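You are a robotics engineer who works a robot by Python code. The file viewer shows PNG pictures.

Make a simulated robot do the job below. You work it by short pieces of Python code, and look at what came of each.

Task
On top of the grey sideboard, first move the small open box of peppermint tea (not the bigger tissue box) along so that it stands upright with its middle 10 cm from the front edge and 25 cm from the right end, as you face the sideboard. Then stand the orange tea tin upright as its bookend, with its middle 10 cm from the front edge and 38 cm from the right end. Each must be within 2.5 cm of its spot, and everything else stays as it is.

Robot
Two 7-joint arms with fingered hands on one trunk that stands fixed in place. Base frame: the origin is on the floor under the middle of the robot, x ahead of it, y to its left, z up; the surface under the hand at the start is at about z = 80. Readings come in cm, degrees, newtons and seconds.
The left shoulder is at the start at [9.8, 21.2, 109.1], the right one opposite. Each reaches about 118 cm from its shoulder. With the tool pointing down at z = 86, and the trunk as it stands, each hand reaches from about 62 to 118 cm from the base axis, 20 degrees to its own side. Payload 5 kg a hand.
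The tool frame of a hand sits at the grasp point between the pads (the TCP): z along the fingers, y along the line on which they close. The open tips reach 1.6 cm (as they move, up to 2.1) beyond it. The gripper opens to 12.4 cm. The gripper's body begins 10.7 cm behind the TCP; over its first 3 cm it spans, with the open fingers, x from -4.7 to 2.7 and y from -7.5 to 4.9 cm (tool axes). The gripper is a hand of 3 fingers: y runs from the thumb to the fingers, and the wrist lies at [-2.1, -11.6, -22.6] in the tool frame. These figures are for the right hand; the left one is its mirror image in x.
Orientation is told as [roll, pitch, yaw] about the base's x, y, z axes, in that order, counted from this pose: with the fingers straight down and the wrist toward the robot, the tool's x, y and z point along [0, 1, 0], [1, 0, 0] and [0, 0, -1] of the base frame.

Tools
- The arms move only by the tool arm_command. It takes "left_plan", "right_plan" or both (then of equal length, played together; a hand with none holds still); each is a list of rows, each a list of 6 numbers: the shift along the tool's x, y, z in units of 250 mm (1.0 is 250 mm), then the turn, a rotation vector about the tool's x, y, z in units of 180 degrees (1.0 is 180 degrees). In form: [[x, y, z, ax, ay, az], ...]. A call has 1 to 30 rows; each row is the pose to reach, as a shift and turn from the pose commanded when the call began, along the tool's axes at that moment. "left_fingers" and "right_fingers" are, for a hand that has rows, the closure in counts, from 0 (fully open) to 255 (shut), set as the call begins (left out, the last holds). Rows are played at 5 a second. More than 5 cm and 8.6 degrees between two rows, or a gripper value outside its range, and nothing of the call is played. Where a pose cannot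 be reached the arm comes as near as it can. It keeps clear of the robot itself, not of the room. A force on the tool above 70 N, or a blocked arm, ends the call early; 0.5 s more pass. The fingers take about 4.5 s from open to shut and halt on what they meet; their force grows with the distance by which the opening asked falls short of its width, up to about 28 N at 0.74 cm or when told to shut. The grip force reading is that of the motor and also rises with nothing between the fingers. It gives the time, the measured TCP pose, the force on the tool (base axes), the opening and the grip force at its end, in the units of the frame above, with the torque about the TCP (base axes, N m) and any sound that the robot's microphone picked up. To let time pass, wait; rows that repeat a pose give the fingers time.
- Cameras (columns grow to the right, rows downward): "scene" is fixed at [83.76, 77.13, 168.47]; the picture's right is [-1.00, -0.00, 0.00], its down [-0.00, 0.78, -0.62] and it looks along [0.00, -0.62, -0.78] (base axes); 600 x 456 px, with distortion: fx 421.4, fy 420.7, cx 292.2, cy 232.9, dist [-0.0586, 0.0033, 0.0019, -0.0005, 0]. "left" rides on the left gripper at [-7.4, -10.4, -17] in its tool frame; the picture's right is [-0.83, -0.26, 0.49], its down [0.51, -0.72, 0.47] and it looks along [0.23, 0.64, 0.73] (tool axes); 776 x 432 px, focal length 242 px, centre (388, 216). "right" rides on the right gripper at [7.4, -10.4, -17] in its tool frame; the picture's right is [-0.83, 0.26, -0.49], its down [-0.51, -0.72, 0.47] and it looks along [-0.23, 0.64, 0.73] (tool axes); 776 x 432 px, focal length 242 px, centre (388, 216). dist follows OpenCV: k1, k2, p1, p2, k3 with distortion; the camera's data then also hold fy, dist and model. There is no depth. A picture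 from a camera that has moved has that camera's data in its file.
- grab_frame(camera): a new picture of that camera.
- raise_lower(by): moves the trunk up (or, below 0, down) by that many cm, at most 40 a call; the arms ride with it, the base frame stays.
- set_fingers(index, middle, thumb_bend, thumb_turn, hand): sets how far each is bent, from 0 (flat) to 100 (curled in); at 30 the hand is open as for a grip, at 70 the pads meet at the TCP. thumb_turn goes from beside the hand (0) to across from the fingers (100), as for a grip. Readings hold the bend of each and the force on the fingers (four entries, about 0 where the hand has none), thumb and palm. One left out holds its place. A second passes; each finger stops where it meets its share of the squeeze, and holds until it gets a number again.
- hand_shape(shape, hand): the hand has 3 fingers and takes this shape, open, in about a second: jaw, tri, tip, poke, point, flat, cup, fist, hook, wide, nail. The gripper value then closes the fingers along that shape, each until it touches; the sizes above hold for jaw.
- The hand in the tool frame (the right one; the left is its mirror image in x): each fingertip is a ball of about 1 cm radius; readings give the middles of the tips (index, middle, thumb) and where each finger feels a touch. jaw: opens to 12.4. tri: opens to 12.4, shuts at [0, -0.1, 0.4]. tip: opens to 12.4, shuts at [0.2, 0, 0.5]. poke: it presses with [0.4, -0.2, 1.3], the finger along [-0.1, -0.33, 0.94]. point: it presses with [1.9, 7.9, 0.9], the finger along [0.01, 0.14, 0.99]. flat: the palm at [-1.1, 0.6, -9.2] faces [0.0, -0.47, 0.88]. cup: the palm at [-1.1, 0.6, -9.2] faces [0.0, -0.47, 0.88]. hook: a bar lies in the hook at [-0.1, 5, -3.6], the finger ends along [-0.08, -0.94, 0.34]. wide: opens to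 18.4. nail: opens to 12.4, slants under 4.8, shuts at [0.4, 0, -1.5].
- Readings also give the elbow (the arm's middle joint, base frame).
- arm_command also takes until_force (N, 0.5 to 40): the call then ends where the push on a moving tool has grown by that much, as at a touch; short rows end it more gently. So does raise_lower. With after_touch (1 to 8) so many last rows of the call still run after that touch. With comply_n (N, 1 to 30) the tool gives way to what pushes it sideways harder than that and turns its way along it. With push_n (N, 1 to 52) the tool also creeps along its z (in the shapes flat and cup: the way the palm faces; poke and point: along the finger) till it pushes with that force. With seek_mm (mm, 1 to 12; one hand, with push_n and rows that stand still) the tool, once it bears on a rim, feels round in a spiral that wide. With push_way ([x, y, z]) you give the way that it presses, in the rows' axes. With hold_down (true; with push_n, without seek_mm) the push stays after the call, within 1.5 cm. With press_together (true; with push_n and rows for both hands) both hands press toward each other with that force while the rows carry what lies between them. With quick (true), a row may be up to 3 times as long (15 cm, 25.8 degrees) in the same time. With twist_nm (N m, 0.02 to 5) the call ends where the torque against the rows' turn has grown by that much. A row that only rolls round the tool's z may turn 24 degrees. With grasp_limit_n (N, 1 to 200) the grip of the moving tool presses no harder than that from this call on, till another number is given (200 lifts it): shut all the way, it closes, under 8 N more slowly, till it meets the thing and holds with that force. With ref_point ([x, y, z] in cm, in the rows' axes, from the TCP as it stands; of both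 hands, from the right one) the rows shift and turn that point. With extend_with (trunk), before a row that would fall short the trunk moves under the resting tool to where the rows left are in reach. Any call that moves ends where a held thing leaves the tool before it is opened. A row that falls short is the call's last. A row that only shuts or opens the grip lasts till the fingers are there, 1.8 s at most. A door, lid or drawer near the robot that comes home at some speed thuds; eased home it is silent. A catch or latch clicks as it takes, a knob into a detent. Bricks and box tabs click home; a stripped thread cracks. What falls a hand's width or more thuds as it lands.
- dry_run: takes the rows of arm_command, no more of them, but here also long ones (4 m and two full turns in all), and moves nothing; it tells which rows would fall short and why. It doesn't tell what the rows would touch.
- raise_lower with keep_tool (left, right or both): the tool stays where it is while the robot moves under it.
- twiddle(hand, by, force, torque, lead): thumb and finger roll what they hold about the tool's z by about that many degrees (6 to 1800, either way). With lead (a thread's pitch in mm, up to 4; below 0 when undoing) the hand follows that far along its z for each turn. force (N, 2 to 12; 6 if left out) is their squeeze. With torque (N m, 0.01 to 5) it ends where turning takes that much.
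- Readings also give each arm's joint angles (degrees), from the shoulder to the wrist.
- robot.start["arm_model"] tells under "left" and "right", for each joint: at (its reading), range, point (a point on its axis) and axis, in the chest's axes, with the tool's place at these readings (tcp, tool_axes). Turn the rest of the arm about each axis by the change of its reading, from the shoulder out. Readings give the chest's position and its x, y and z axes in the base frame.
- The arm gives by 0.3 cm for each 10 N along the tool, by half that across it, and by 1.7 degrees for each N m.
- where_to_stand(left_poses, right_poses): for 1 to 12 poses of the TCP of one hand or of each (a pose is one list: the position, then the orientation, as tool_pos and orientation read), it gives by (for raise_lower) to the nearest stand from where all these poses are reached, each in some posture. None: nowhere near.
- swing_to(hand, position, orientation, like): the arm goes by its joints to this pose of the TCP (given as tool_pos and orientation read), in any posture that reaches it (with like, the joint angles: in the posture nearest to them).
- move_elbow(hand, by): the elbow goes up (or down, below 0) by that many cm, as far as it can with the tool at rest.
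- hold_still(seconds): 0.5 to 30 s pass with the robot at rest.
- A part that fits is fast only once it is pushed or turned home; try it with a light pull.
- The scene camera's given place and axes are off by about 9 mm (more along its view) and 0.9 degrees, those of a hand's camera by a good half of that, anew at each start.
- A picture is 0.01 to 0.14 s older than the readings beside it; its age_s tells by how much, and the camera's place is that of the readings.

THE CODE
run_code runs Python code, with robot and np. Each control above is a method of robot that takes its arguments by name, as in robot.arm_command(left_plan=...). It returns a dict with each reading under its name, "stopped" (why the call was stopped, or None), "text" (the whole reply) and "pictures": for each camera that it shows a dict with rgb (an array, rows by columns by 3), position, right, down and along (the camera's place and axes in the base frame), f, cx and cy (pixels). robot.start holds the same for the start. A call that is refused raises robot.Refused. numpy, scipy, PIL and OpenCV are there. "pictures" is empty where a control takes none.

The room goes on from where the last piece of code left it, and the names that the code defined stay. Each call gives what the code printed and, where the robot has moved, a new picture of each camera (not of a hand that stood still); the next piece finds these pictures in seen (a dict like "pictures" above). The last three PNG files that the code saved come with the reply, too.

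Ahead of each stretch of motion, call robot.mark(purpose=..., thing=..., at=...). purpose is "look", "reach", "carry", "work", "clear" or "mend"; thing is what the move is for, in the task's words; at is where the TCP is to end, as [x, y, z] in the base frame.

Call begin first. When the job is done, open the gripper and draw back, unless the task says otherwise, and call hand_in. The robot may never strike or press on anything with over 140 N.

Request:
begin()

```text
The code runs in /workdir/runs/start0.
time: 0.0
left_tool_pos: [69.84, 18.32, 110.24]
left_orientation: [-0.1, 0.0, -0.1]
left_force: [0.6, 0.1, -0.1]
left_torque: [0.0, 0.02, 0.01]
left_grip_width: 12.35
left_finger_force: 0.0
left_shape: jaw
left_bend: [30.0, 30.0, 30.0, 97.0]
left_finger forces: [0.0, 0.1, 0.0, 0.0, 0.0, 0.1]
left_fingertips: [[-0.84, 7.14, 0.38], [1.54, 7.12, 0.47], [0.01, -7.22, 0.18]]
left_joint angles: [111.7, 41.0, -38.5, 117.4, 60.8, -115.2, 52.6]
left_elbow: [46.9, 50.8, 102.69]
right_tool_pos: [68.31, -28.26, 108.77]
right_orientation: [0.0, 0.0, 0.0]
right_force: [-0.2, 0.4, 0.1]
right_torque: [-0.02, 0.0, 0.0]
right_grip_width: 12.35
right_finger_force: 0.1
right_shape: jaw
right_bend: [30.0, 30.0, 30.0, 97.0]
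right_finger forces: [0.0, 0.0, 0.1, 0.0, 0.0, 0.0]
right_fingertips: [[0.96, 7.13, 0.42], [-1.6, 7.19, 0.52], [-0.02, -7.21, 0.09]]
right_joint angles: [109.2, 55.7, -37.5, 119.4, -112.2, 106.2, -132.8]
right_elbow: [38.33, -59.42, 103.46]
trunk travel left (down, up): [-28.0, 28.3]
chest position: [8.1, -0.06, 110.3]
chest axes: [[0.8099, 0.0, -0.5865], [0.0, 1.0, 0.0], [0.5865, 0.0, 0.8099]]
at 0 s; pictures: scene, right, left
```

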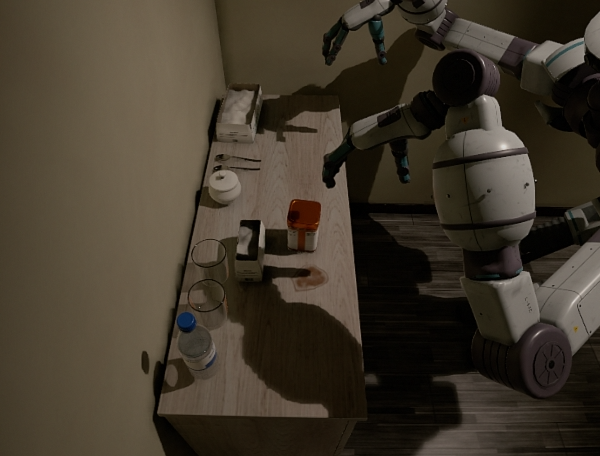

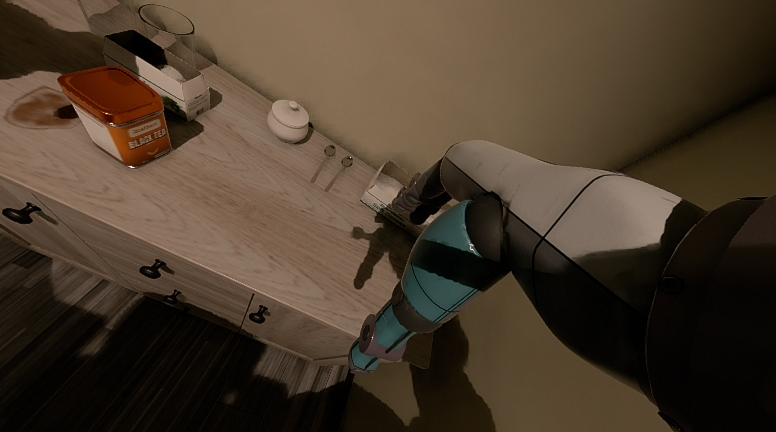

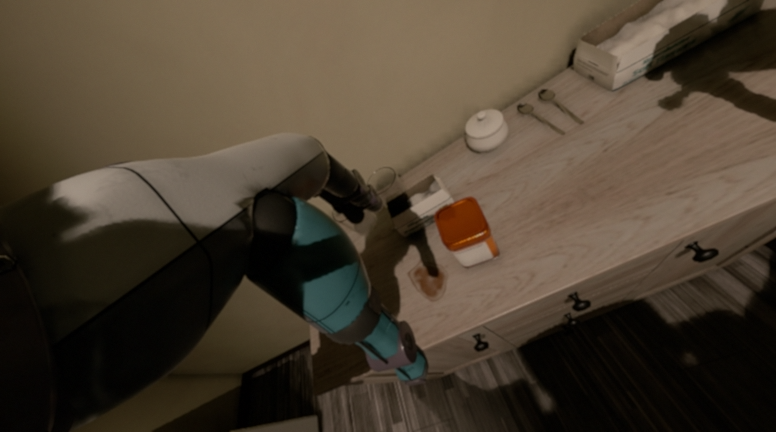

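```python
import numpy as np, cv2, json
from PIL import Image
P=robot.start['pictures']
for k,v in P.items():
    print(k,{a:(b if a!='rgb' else b.shape) for a,b in v.items()})
print({k:v for k,v in robot.start.items() if k not in('pictures','text')})
def save(im,name,box=None,s=1,g=1.0):
    if isinstance(im,dict): im=im['rgb']
    if box: im=im[box[1]:box[3],box[0]:box[2]]
    im=(255*(im/255.)**g).astype(np.uint8)
    im=cv2.resize(im,None,fx=s,fy=s,interpolation=cv2.INTER_CUBIC)
    Image.fromarray(im).save(name)
save(P['scene'],'a.png',(140,70,400,440),4,0.65)
save(P['right'],'b.png',(0,0,460,400),3,0.7)
save(P['left'],'c.png',(300,0,776,400),3,0.7)
```

```text
scene {'position': array([ 83.76,  77.13, 168.47]), 'right': array([-1.    , -0.0028,  0.    ]), 'down': array([-0.0022,  0.7812, -0.6242]), 'along': array([ 0.0018, -0.6242, -0.7812]), 'f': 421.4, 'cx': 292.2, 'cy': 232.9, 'fy': 420.7, 'dist': array([-0.0586,  0.0033,  0.0019, -0.0005,  0.    ]), 'model': 'radial', 'age_s': 0.085, 'rgb': (456, 600, 3)}
right {'position': array([ 57.86, -20.77, 125.87]), 'right': array([ 0.2626, -0.8306,  0.4911]), 'down': array([-0.7226, -0.5066, -0.4704]), 'along': array([ 0.6395, -0.2313, -0.7332]), 'f': 241.6, 'cx': 388.0, 'cy': 216.0, 'age_s': 0.033, 'rgb': (432, 776, 3)}
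left {'position': array([ 59.5 ,  10.94, 127.1 ]), 'right': array([-0.261 , -0.8307, -0.4919]), 'down': array([-0.722 ,  0.5062, -0.4716]), 'along': array([ 0.6408,  0.2321, -0.7319]), 'f': 241.6, 'cx': 388.0, 'cy': 216.0, 'age_s': 0.04, 'rgb': (432, 776, 3)}
{'stopped': None, 'time': 0.0, 'left_tool_pos': [69.84, 18.32, 110.24], 'left_orientation': [-0.1, 0.0, -0.1], 'left_force': [0.6, 0.1, -0.1], 'left_torque': [0.0, 0.02, 0.01], 'left_grip_width': 12.35, 'left_finger_force': 0.0, 'left_shape': 'jaw', 'left_bend': [30.0, 30.0, 30.0, 97.0], 'left_finger forces': [0.0, 0.1, 0.0, 0.0, 0.0, 0.1], 'left_fingertips': [[-0.84, 7.14, 0.38], [1.54, 7.12, 0.47], [0.01, -7.22, 0.18]], 'left_joint angles': [111.7, 41.0, -38.5, 117.4, 60.8, -115.2, 52.6], 'left_elbow': [46.9, 50.8, 102.69], 'right_tool_pos': [68.31, -28.26, 108.77], 'right_orientation': [0.0, 0.0, 0.0], 'right_force': [-0.2, 0.4, 0.1], 'right_torque': [-0.02, 0.0, 0.0], 'right_grip_width': 12.35, 'right_finger_force': 0.1, 'right_shape': 'jaw', 'right_bend': [30.0, 30.0, 30.0, 97.0], 'right_finger forces': [0.0, 0.0, 0.1, 0.0, 0.0, 0.0], 'right_fingertips': [[0.96, 7.13, 0.42], [-1.6, 7.19, 0.52], [-0.02, -7.21, 0.09]], 'right_joint angles': [109.2, 55.7, -37.5, 119.4, -112.2, 106.2, -132.8], 'right_elbow': [38.33, -59.42, 103.46], 'trunk travel left (down, up)': [-28.0, 28.3], 'chest position': [8.1, -0.06, 110.3], 'chest axes': [[0.8099, 0.0, -0.5865], [0.0, 1.0, 0.0], [0.5865, 0.0, 0.8099]], 'arm_model': {'left': {'at': [111.75, 40.95, -38.46, 117.45, 60.77, -115.17, 52.6], 'range': [[-66.0, 170.0], [-23.0, 147.0], [-147.0, 147.0], [2.0, 144.0], [-164.0, 164.0], [-115.0, 115.0], [-172.0, 172.0]], 'point': [[2.0, 12.79, 0.0], [2.0, 21.17, 0.0], [12.07, 30.58, 4.02], [35.88, 50.84, 16.54], [34.8, 41.99, 28.08], [27.45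, 20.4, 47.61], [32.7, 20.4, 46.0]], 'axis': [[0.0, -1.0, 0.0], [-0.3705, 0.0, 0.9288], [-0.7015, -0.6554, -0.2799], [0.7072, -0.5914, -0.3875], [0.2449, 0.719, -0.6505], [-0.2335, -0.6075, -0.7593], [-0.9558, 0.0, 0.2939]], 'slides': [False, False, False, False, False, False, False], 'tcp': [50.05, 18.27, 36.14], 'tool_axes': [[-0.0001, 1.0, -0.0001], [0.81, 0.0001, 0.5865], [0.5865, 0.0, -0.81]]}, 'right': {'at': [109.22, 55.69, -37.47, 119.4, -112.23, 106.25, -132.8], 'range': [[-66.0, 170.0], [-23.0, 147.0], [-147.0, 147.0], [2.0, 144.0], [-164.0, 164.0], [-115.0, 115.0], [-172.0, 172.0]], 'point': [[2.0, -12.8, 0.0], [2.0, -21.17, 0.0], [9.64, -33.03, 2.66], [28.23, -59.46, 12.16], [29.2, -51.49, 24.33], [26.93, -30.34, 45.53], [32.19, -30.34, 43.91]], 'axis': [[0.0, -1.0, 0.0], [0.3292, 0.0, -0.9443], [0.5322, -0.826, 0.1856], [-0.8193, -0.4473, 0.3586], [-0.0755, 0.7042, 0.7059], [-0.2161, 0.6796, -0.7011], [0.9557, 0.0002, -0.2943]], 'slides': [False, False, False, False, False, False, False], 'tcp': [49.53, -28.2, 34.05], 'tool_axes': [[-0.0002, 1.0, 0.0002], [0.8102, 0.0, 0.5861], [0.5861, 0.0003, -0.8102]]}}}
at 0 s; pictures: a.png, b.png, c.png
```

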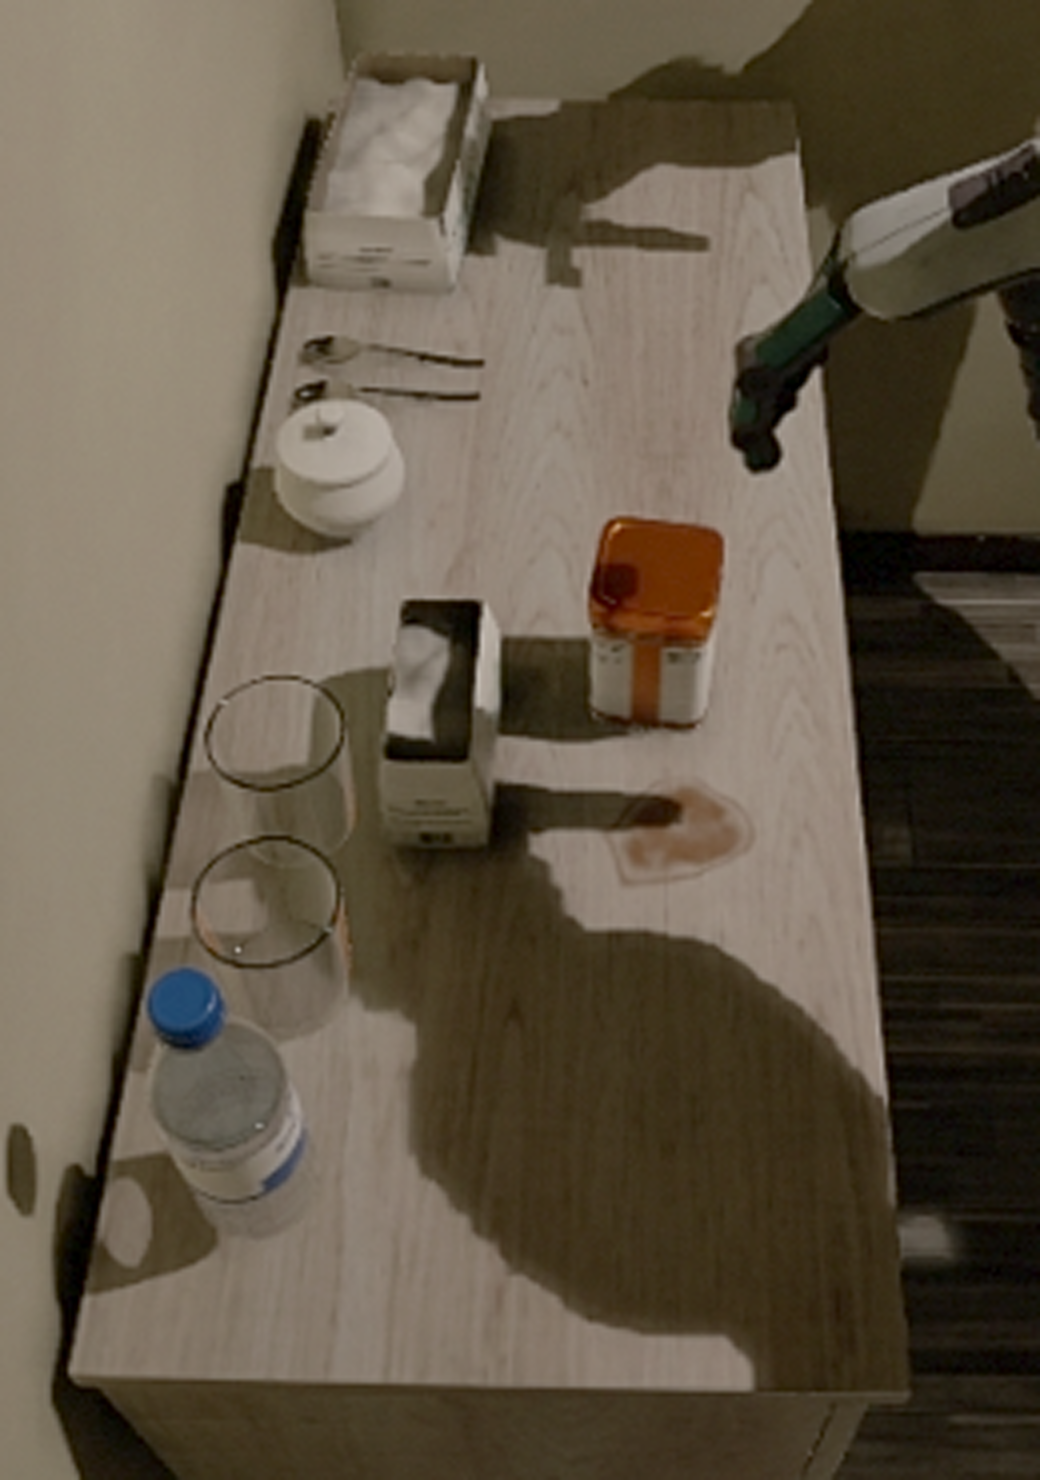

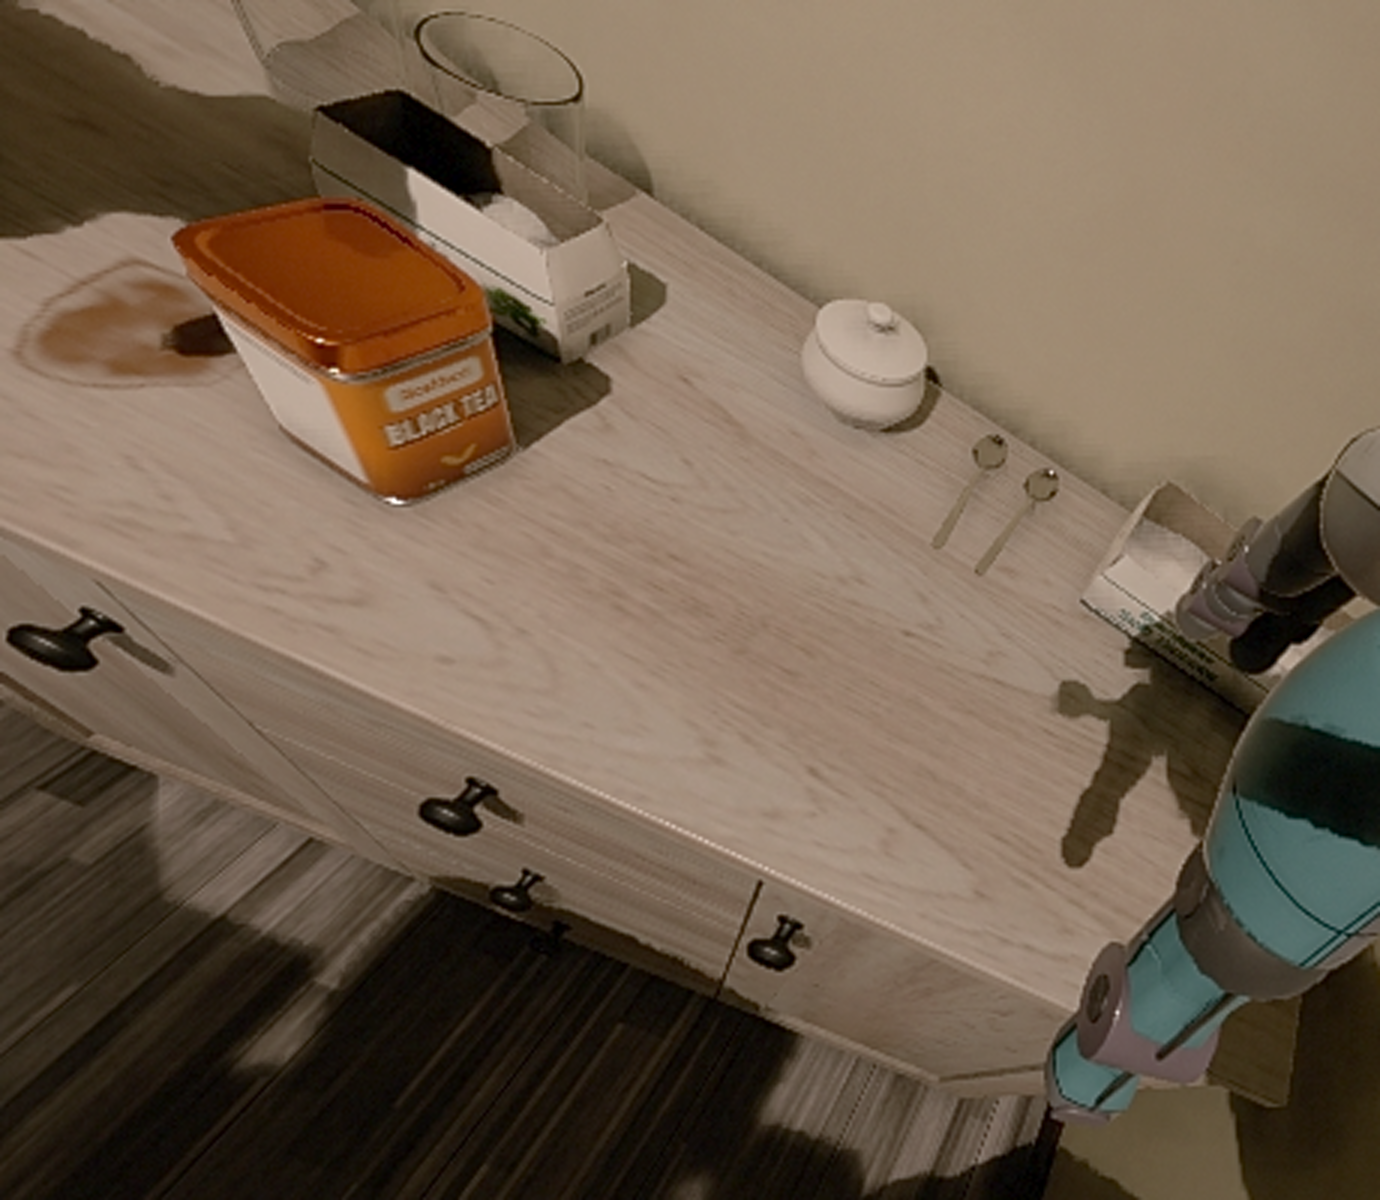

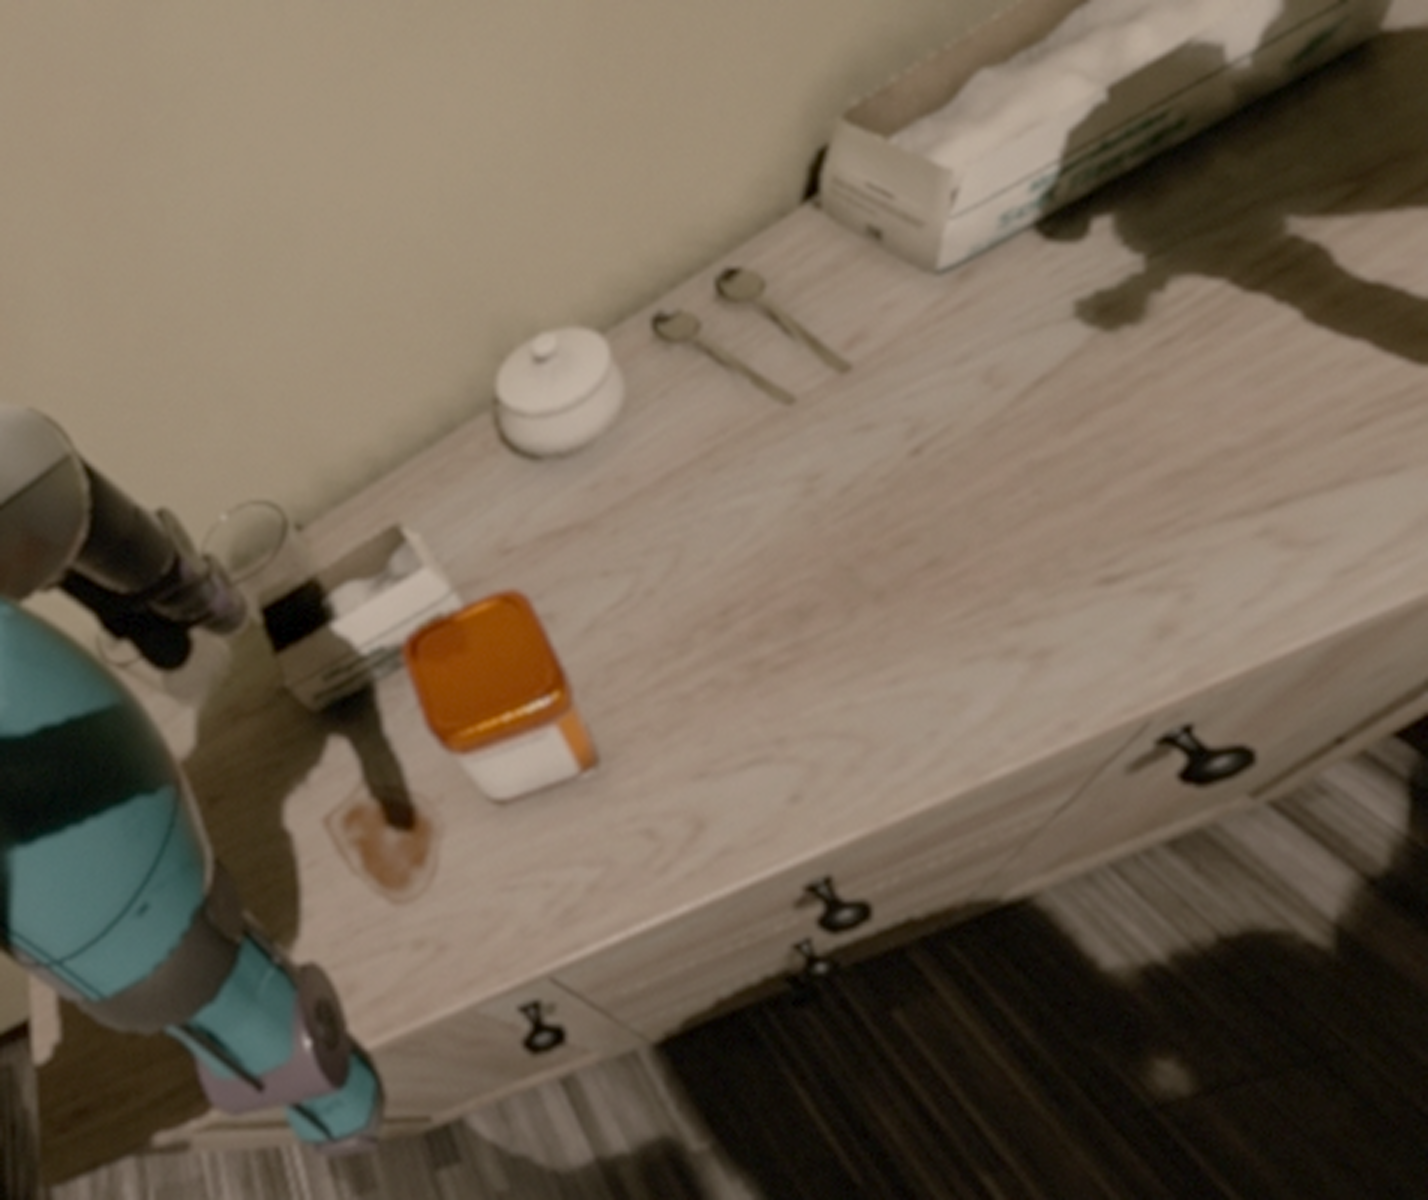

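```python
def ray(c,uv):
    u,v=uv
    if 'dist' in c:
        K=np.array([[c['f'],0,c['cx']],[0,c['fy'],c['cy']],[0,0,1]])
        x,y=cv2.undistortPoints(np.array([[[u,v]]],float),K,c['dist'])[0,0]
    else:
        x,y=(u-c['cx'])/c['f'],(v-c['cy'])/c['f']
    d=x*c['right']+y*c['down']+c['along']
    return np.array(c['position'],float),d/np.linalg.norm(d)
def onz(c,uv,z):
    o,d=ray(c,uv); return o+d*(z-o[2])/d[2]
def proj(c,p):
    q=np.array(p,float)-c['position']; q=np.array([q@c['right'],q@c['down'],q@c['along']])
    if 'dist' in c:
        K=np.array([[c['f'],0,c['cx']],[0,c['fy'],c['cy']],[0,0,1]])
        return cv2.projectPoints(q[None],np.zeros(3),np.zeros(3),K,c['dist'])[0][0,0]
    return np.array([c['cx']+c['f']*q[0]/q[2],c['cy']+c['f']*q[1]/q[2]])
def tri(*obs):
    A=np.zeros((3,3));b=np.zeros(3)
    for c,uv in obs:
        o,d=ray(c,uv);M=np.eye(3)-np.outer(d,d);A+=M;b+=M@o
    p=np.linalg.solve(A,b)
    return p.round(2),[ (proj(c,p)-uv).round(1).tolist() for c,uv in obs]
np.set_printoptions(precision=2,suppress=True)
S,R,L=P['scene'],P['right'],P['left']
s=lambda x,y:(S,np.array([140+(x+.5)/4-.5,70+(y+.5)/4-.5]))
r=lambda x,y:(R,np.array([(x+.5)/3-.5,(y+.5)/3-.5]))
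l=lambda x,y:(L,np.array([300+(x+.5)/3-.5,(y+.5)/3-.5]))
print('spoon1',tri(s(479,396),r(936,547),l(793,401)))
print('spoon2',tri(s(483,363),r(980,573),l(850,369)))
print('knob',tri(s(328,413),r(880,313),l(544,345)))
print('tissue corner',tri(s(453,291),r(1081,601),l(937,270)))
print('box top near right',tri(s(481,601),r(547,252),l(428,565)))
print('box top far right',tri(s(402,602),r(607,220),l(399,526)))
print('box top near left',tri(s(469,760),r(316,110),l(276,653)))
print('box top far left',tri(s(385,758),r(394,90),l(259,607)))
for z in (79,80,81):
  print(z,[onz(*s(*p),z) for p in [(793,101),(908,1392),(70,1376),(500,99),(830,460)]])
  print(z,[onz(*r(*p),z) for p in [(0,522),(400,702),(760,867),(1075,1008)]])
  print(z,[onz(*l(*p),z) for p in [(370,1043),(800,855),(1420,588)]])
save(S,'a.png',(215,185,345,300),9,0.6)
save(R,'b.png',(40,10,240,180),6,0.7)
save(L,'c.png',(360,150,520,290),8,0.7)
```

```text
spoon1 (array([ 93.31, -15.54,  82.34]), [[1.6, 1.7], [2.1, -1.3], [0.1, -0.9]])
spoon2 (array([ 93.22, -19.17,  82.39]), [[1.5, 1.7], [1.9, -1.0], [-0.0, -1.1]])
knob (array([102.18,  -4.42,  90.7 ]), [[2.1, 2.9], [2.8, -2.0], [0.6, -1.3]])
tissue corner (array([ 95.93, -26.85,  82.92]), [[1.5, 2.0], [2.5, -1.8], [0.6, -0.3]])
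box top near right (array([91.55, 10.17, 89.26]), [[1.4, 1.3], [1.9, -1.3], [0.4, -0.6]])
box top far right (array([96.32, 10.38, 89.22]), [[1.8, 1.8], [1.7, -0.8], [0.1, -1.5]])
box top near left (array([91.63, 22.1 , 89.32]), [[1.5, 1.3], [2.4, -1.9], [0.8, -0.1]])
box top far left (array([96.28, 22.12, 89.35]), [[2.2, 1.7], [3.5, -2.1], [0.6, 0.1]])
79 [array([ 67.12, -60.41,  79.  ]), array([68.71, 53.63, 79.  ]), array([111.47,  53.08,  79.  ]), array([ 94.43, -60.6 ,  79.  ]), array([ 67.54, -12.98,  79.  ])]
79 [array([69.06, 18.04, 79.  ]), array([69.14,  1.4 , 79.  ]), array([ 69.09, -17.49,  79.  ]), array([ 69.22, -38.07,  79.  ])]
79 [array([69.06, 28.51, 79.  ]), array([69.01,  1.66, 79.  ]), array([ 68.81, -26.02,  79.  ])]
80 [array([ 67.31, -58.87,  80.  ]), array([68.88, 53.89, 80.  ]), array([111.16,  53.35,  80.  ]), array([ 94.31, -59.06,  80.  ]), array([ 67.72, -11.98,  80.  ])]
80 [array([68.82, 17.21, 80.  ]), array([68.9 ,  0.93, 80.  ]), array([ 68.85, -17.56,  80.  ]), array([ 68.98, -37.7 ,  80.  ])]
80 [array([68.86, 28.14, 80.  ]), array([68.81,  1.85, 80.  ]), array([ 68.61, -25.25,  80.  ])]
81 [array([ 67.49, -57.33,  81.  ]), array([69.05, 54.16, 81.  ]), array([110.85,  53.62,  81.  ]), array([ 94.19, -57.52,  81.  ]), array([ 67.9 , -10.97,  81.  ])]
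81 [array([68.58, 16.39, 81.  ]), array([68.66,  0.46, 81.  ]), array([ 68.61, -17.63,  81.  ]), array([ 68.74, -37.33,  81.  ])]
81 [array([68.66, 27.78, 81.  ]), array([68.61,  2.04, 81.  ]), array([ 68.42, -24.48,  81.  ])]
at 0 s; pictures: a.png, b.png, c.png
```

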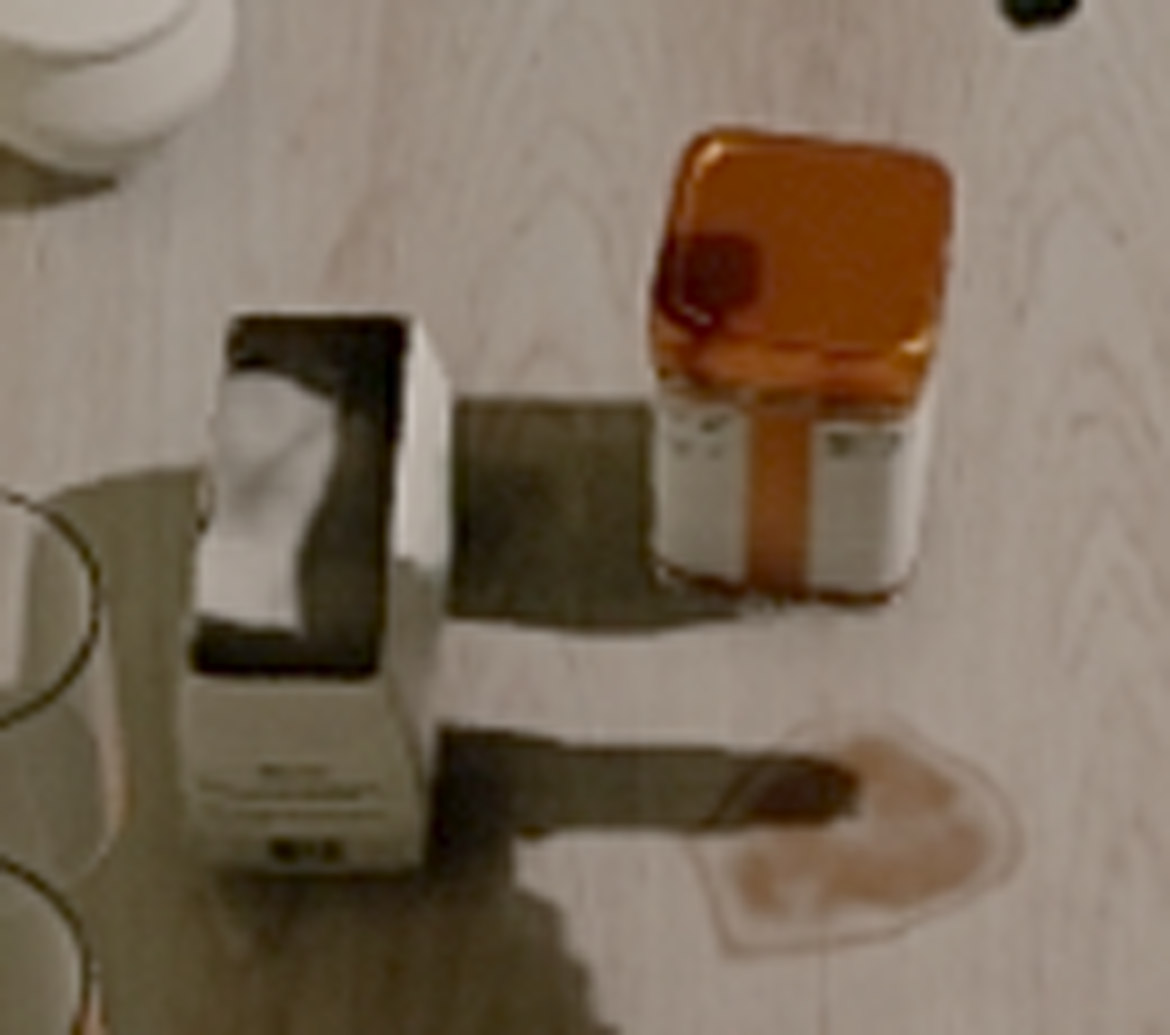

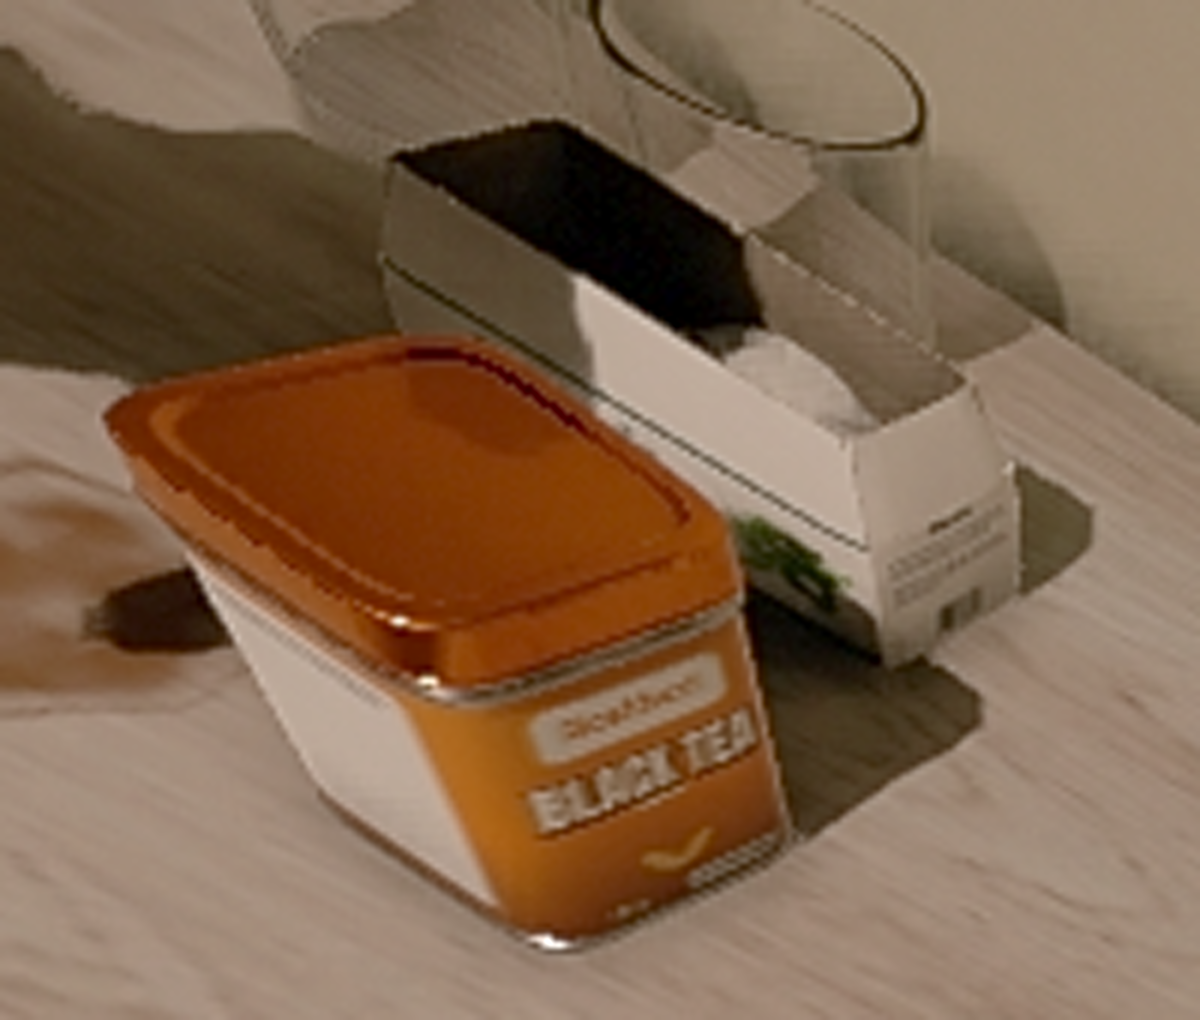

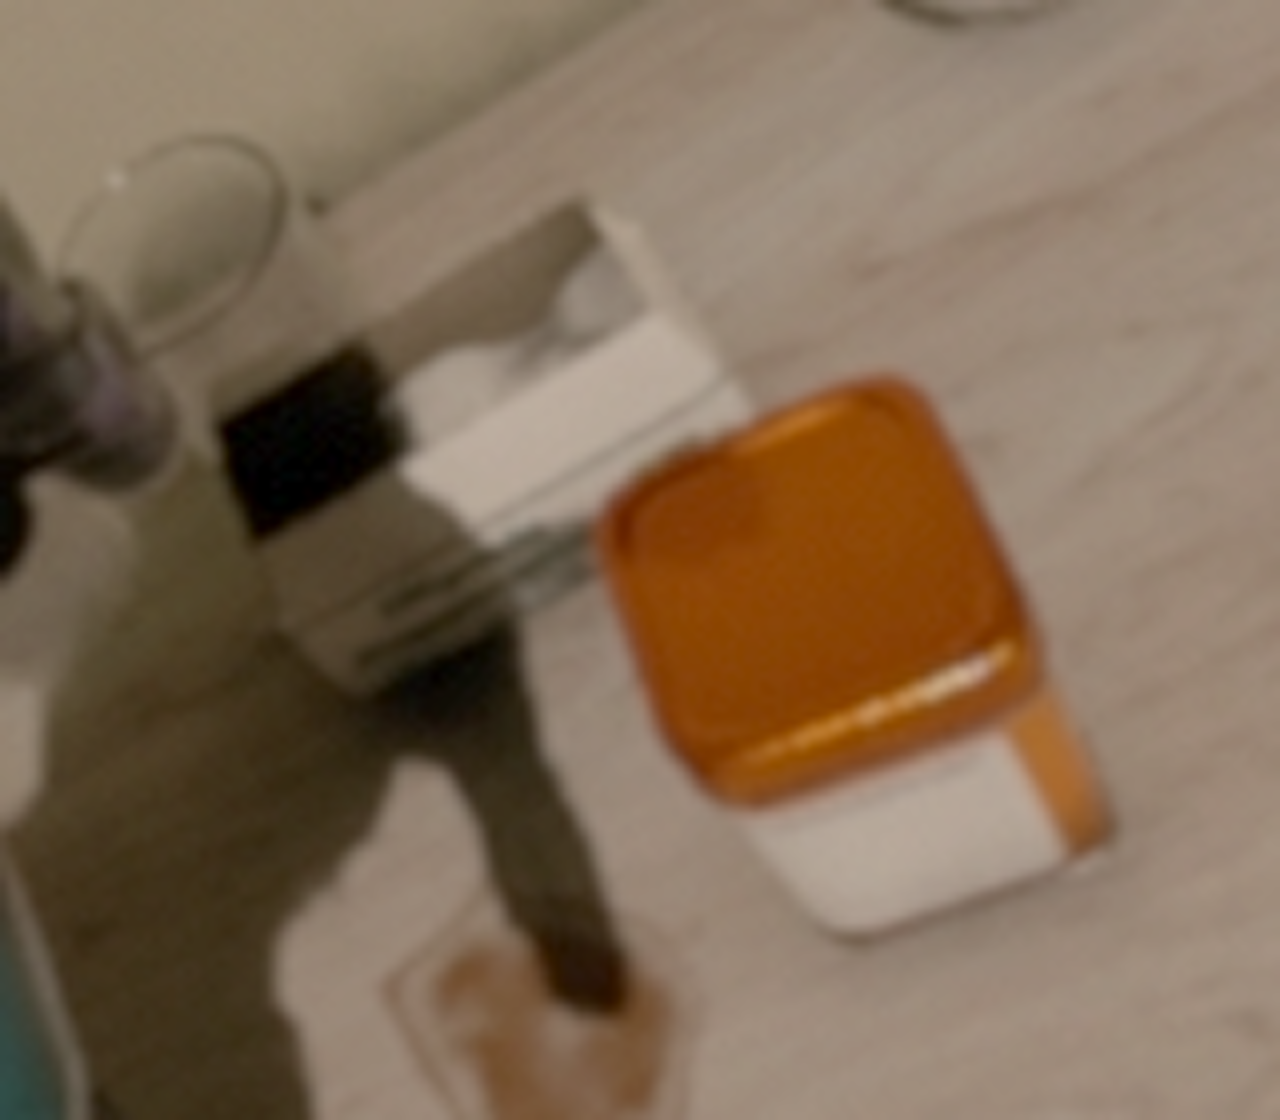

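```python
from scipy.spatial.transform import Rotation as Rot
R0=np.array([[0,1,0],[1,0,0],[0,0,-1.]]).T
def Rm(o): return Rot.from_euler('xyz',o,degrees=True).as_matrix()@R0
def avg(cam,n=8):
    fs=[robot.grab_frame(camera=cam)['pictures'][cam] for i in range(n)]
    c=dict(fs[-1]); c['rgb']=np.mean([f['rgb'].astype(float) for f in fs],0); return c
S,R,L=avg('scene'),avg('right'),avg('left')
def view(c,name,box,s=6,g=.6,pts=(),lines=(),step=10):
    im=c['rgb'][box[1]:box[3],box[0]:box[2]].astype(np.float32)
    im=cv2.resize(im,None,fx=s,fy=s,interpolation=cv2.INTER_CUBIC)
    im=np.ascontiguousarray((255*np.clip(im/255.,0,1)**g).astype(np.uint8))
    f=lambda uv:(int(round((uv[0]-box[0]+.5)*s-.5)),int(round((uv[1]-box[1]+.5)*s-.5)))
    for u in range(-(-box[0]//step)*step,box[2],step):
        x=f((u,0))[0]; cv2.line(im,(x,0),(x,8),(255,255,0),1); cv2.putText(im,str(u),(x-12,20),0,.4,(255,255,0),1)
    for v in range(-(-box[1]//step)*step,box[3],step):
        y=f((0,v))[1]; cv2.line(im,(0,y),(8,y),(255,255,0),1); cv2.putText(im,str(v),(10,y+4),0,.4,(255,255,0),1)
    for p in pts: cv2.circle(im,f(proj(c,p)),3,(0,255,0),1)
    for a,b in lines:
        q=[f(proj(c,np.array(a)*(1-t)+np.array(b)*t)) for t in np.linspace(0,1,12)]
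        for i in range(11): cv2.line(im,q[i],q[i+1],(0,255,255),1)
    if name: Image.fromarray(im).save(name)
    return im
st=robot.start
def tips(st,h): return np.array(st[h+'_tool_pos'])+np.array(st[h+'_fingertips'])@Rm(st[h+'_orientation']).T
T=np.vstack([tips(st,'left'),tips(st,'right')]);print(T)
view(S,'a.png',(250,20,430,200),7,.5,T)
view(R,'b.png',(300,150,480,400),5,.5,T[3:])
view(L,'c.png',(280,160,460,410),5,.5,T[:3])
```

```text
[[ 76.98  17.47 109.86]
 [ 76.96  19.85 109.77]
 [ 62.62  18.34 110.06]
 [ 75.44 -27.3  108.35]
 [ 75.5  -29.86 108.25]
 [ 61.1  -28.28 108.68]]
at 0 s; pictures: a.png, b.png, c.png
```

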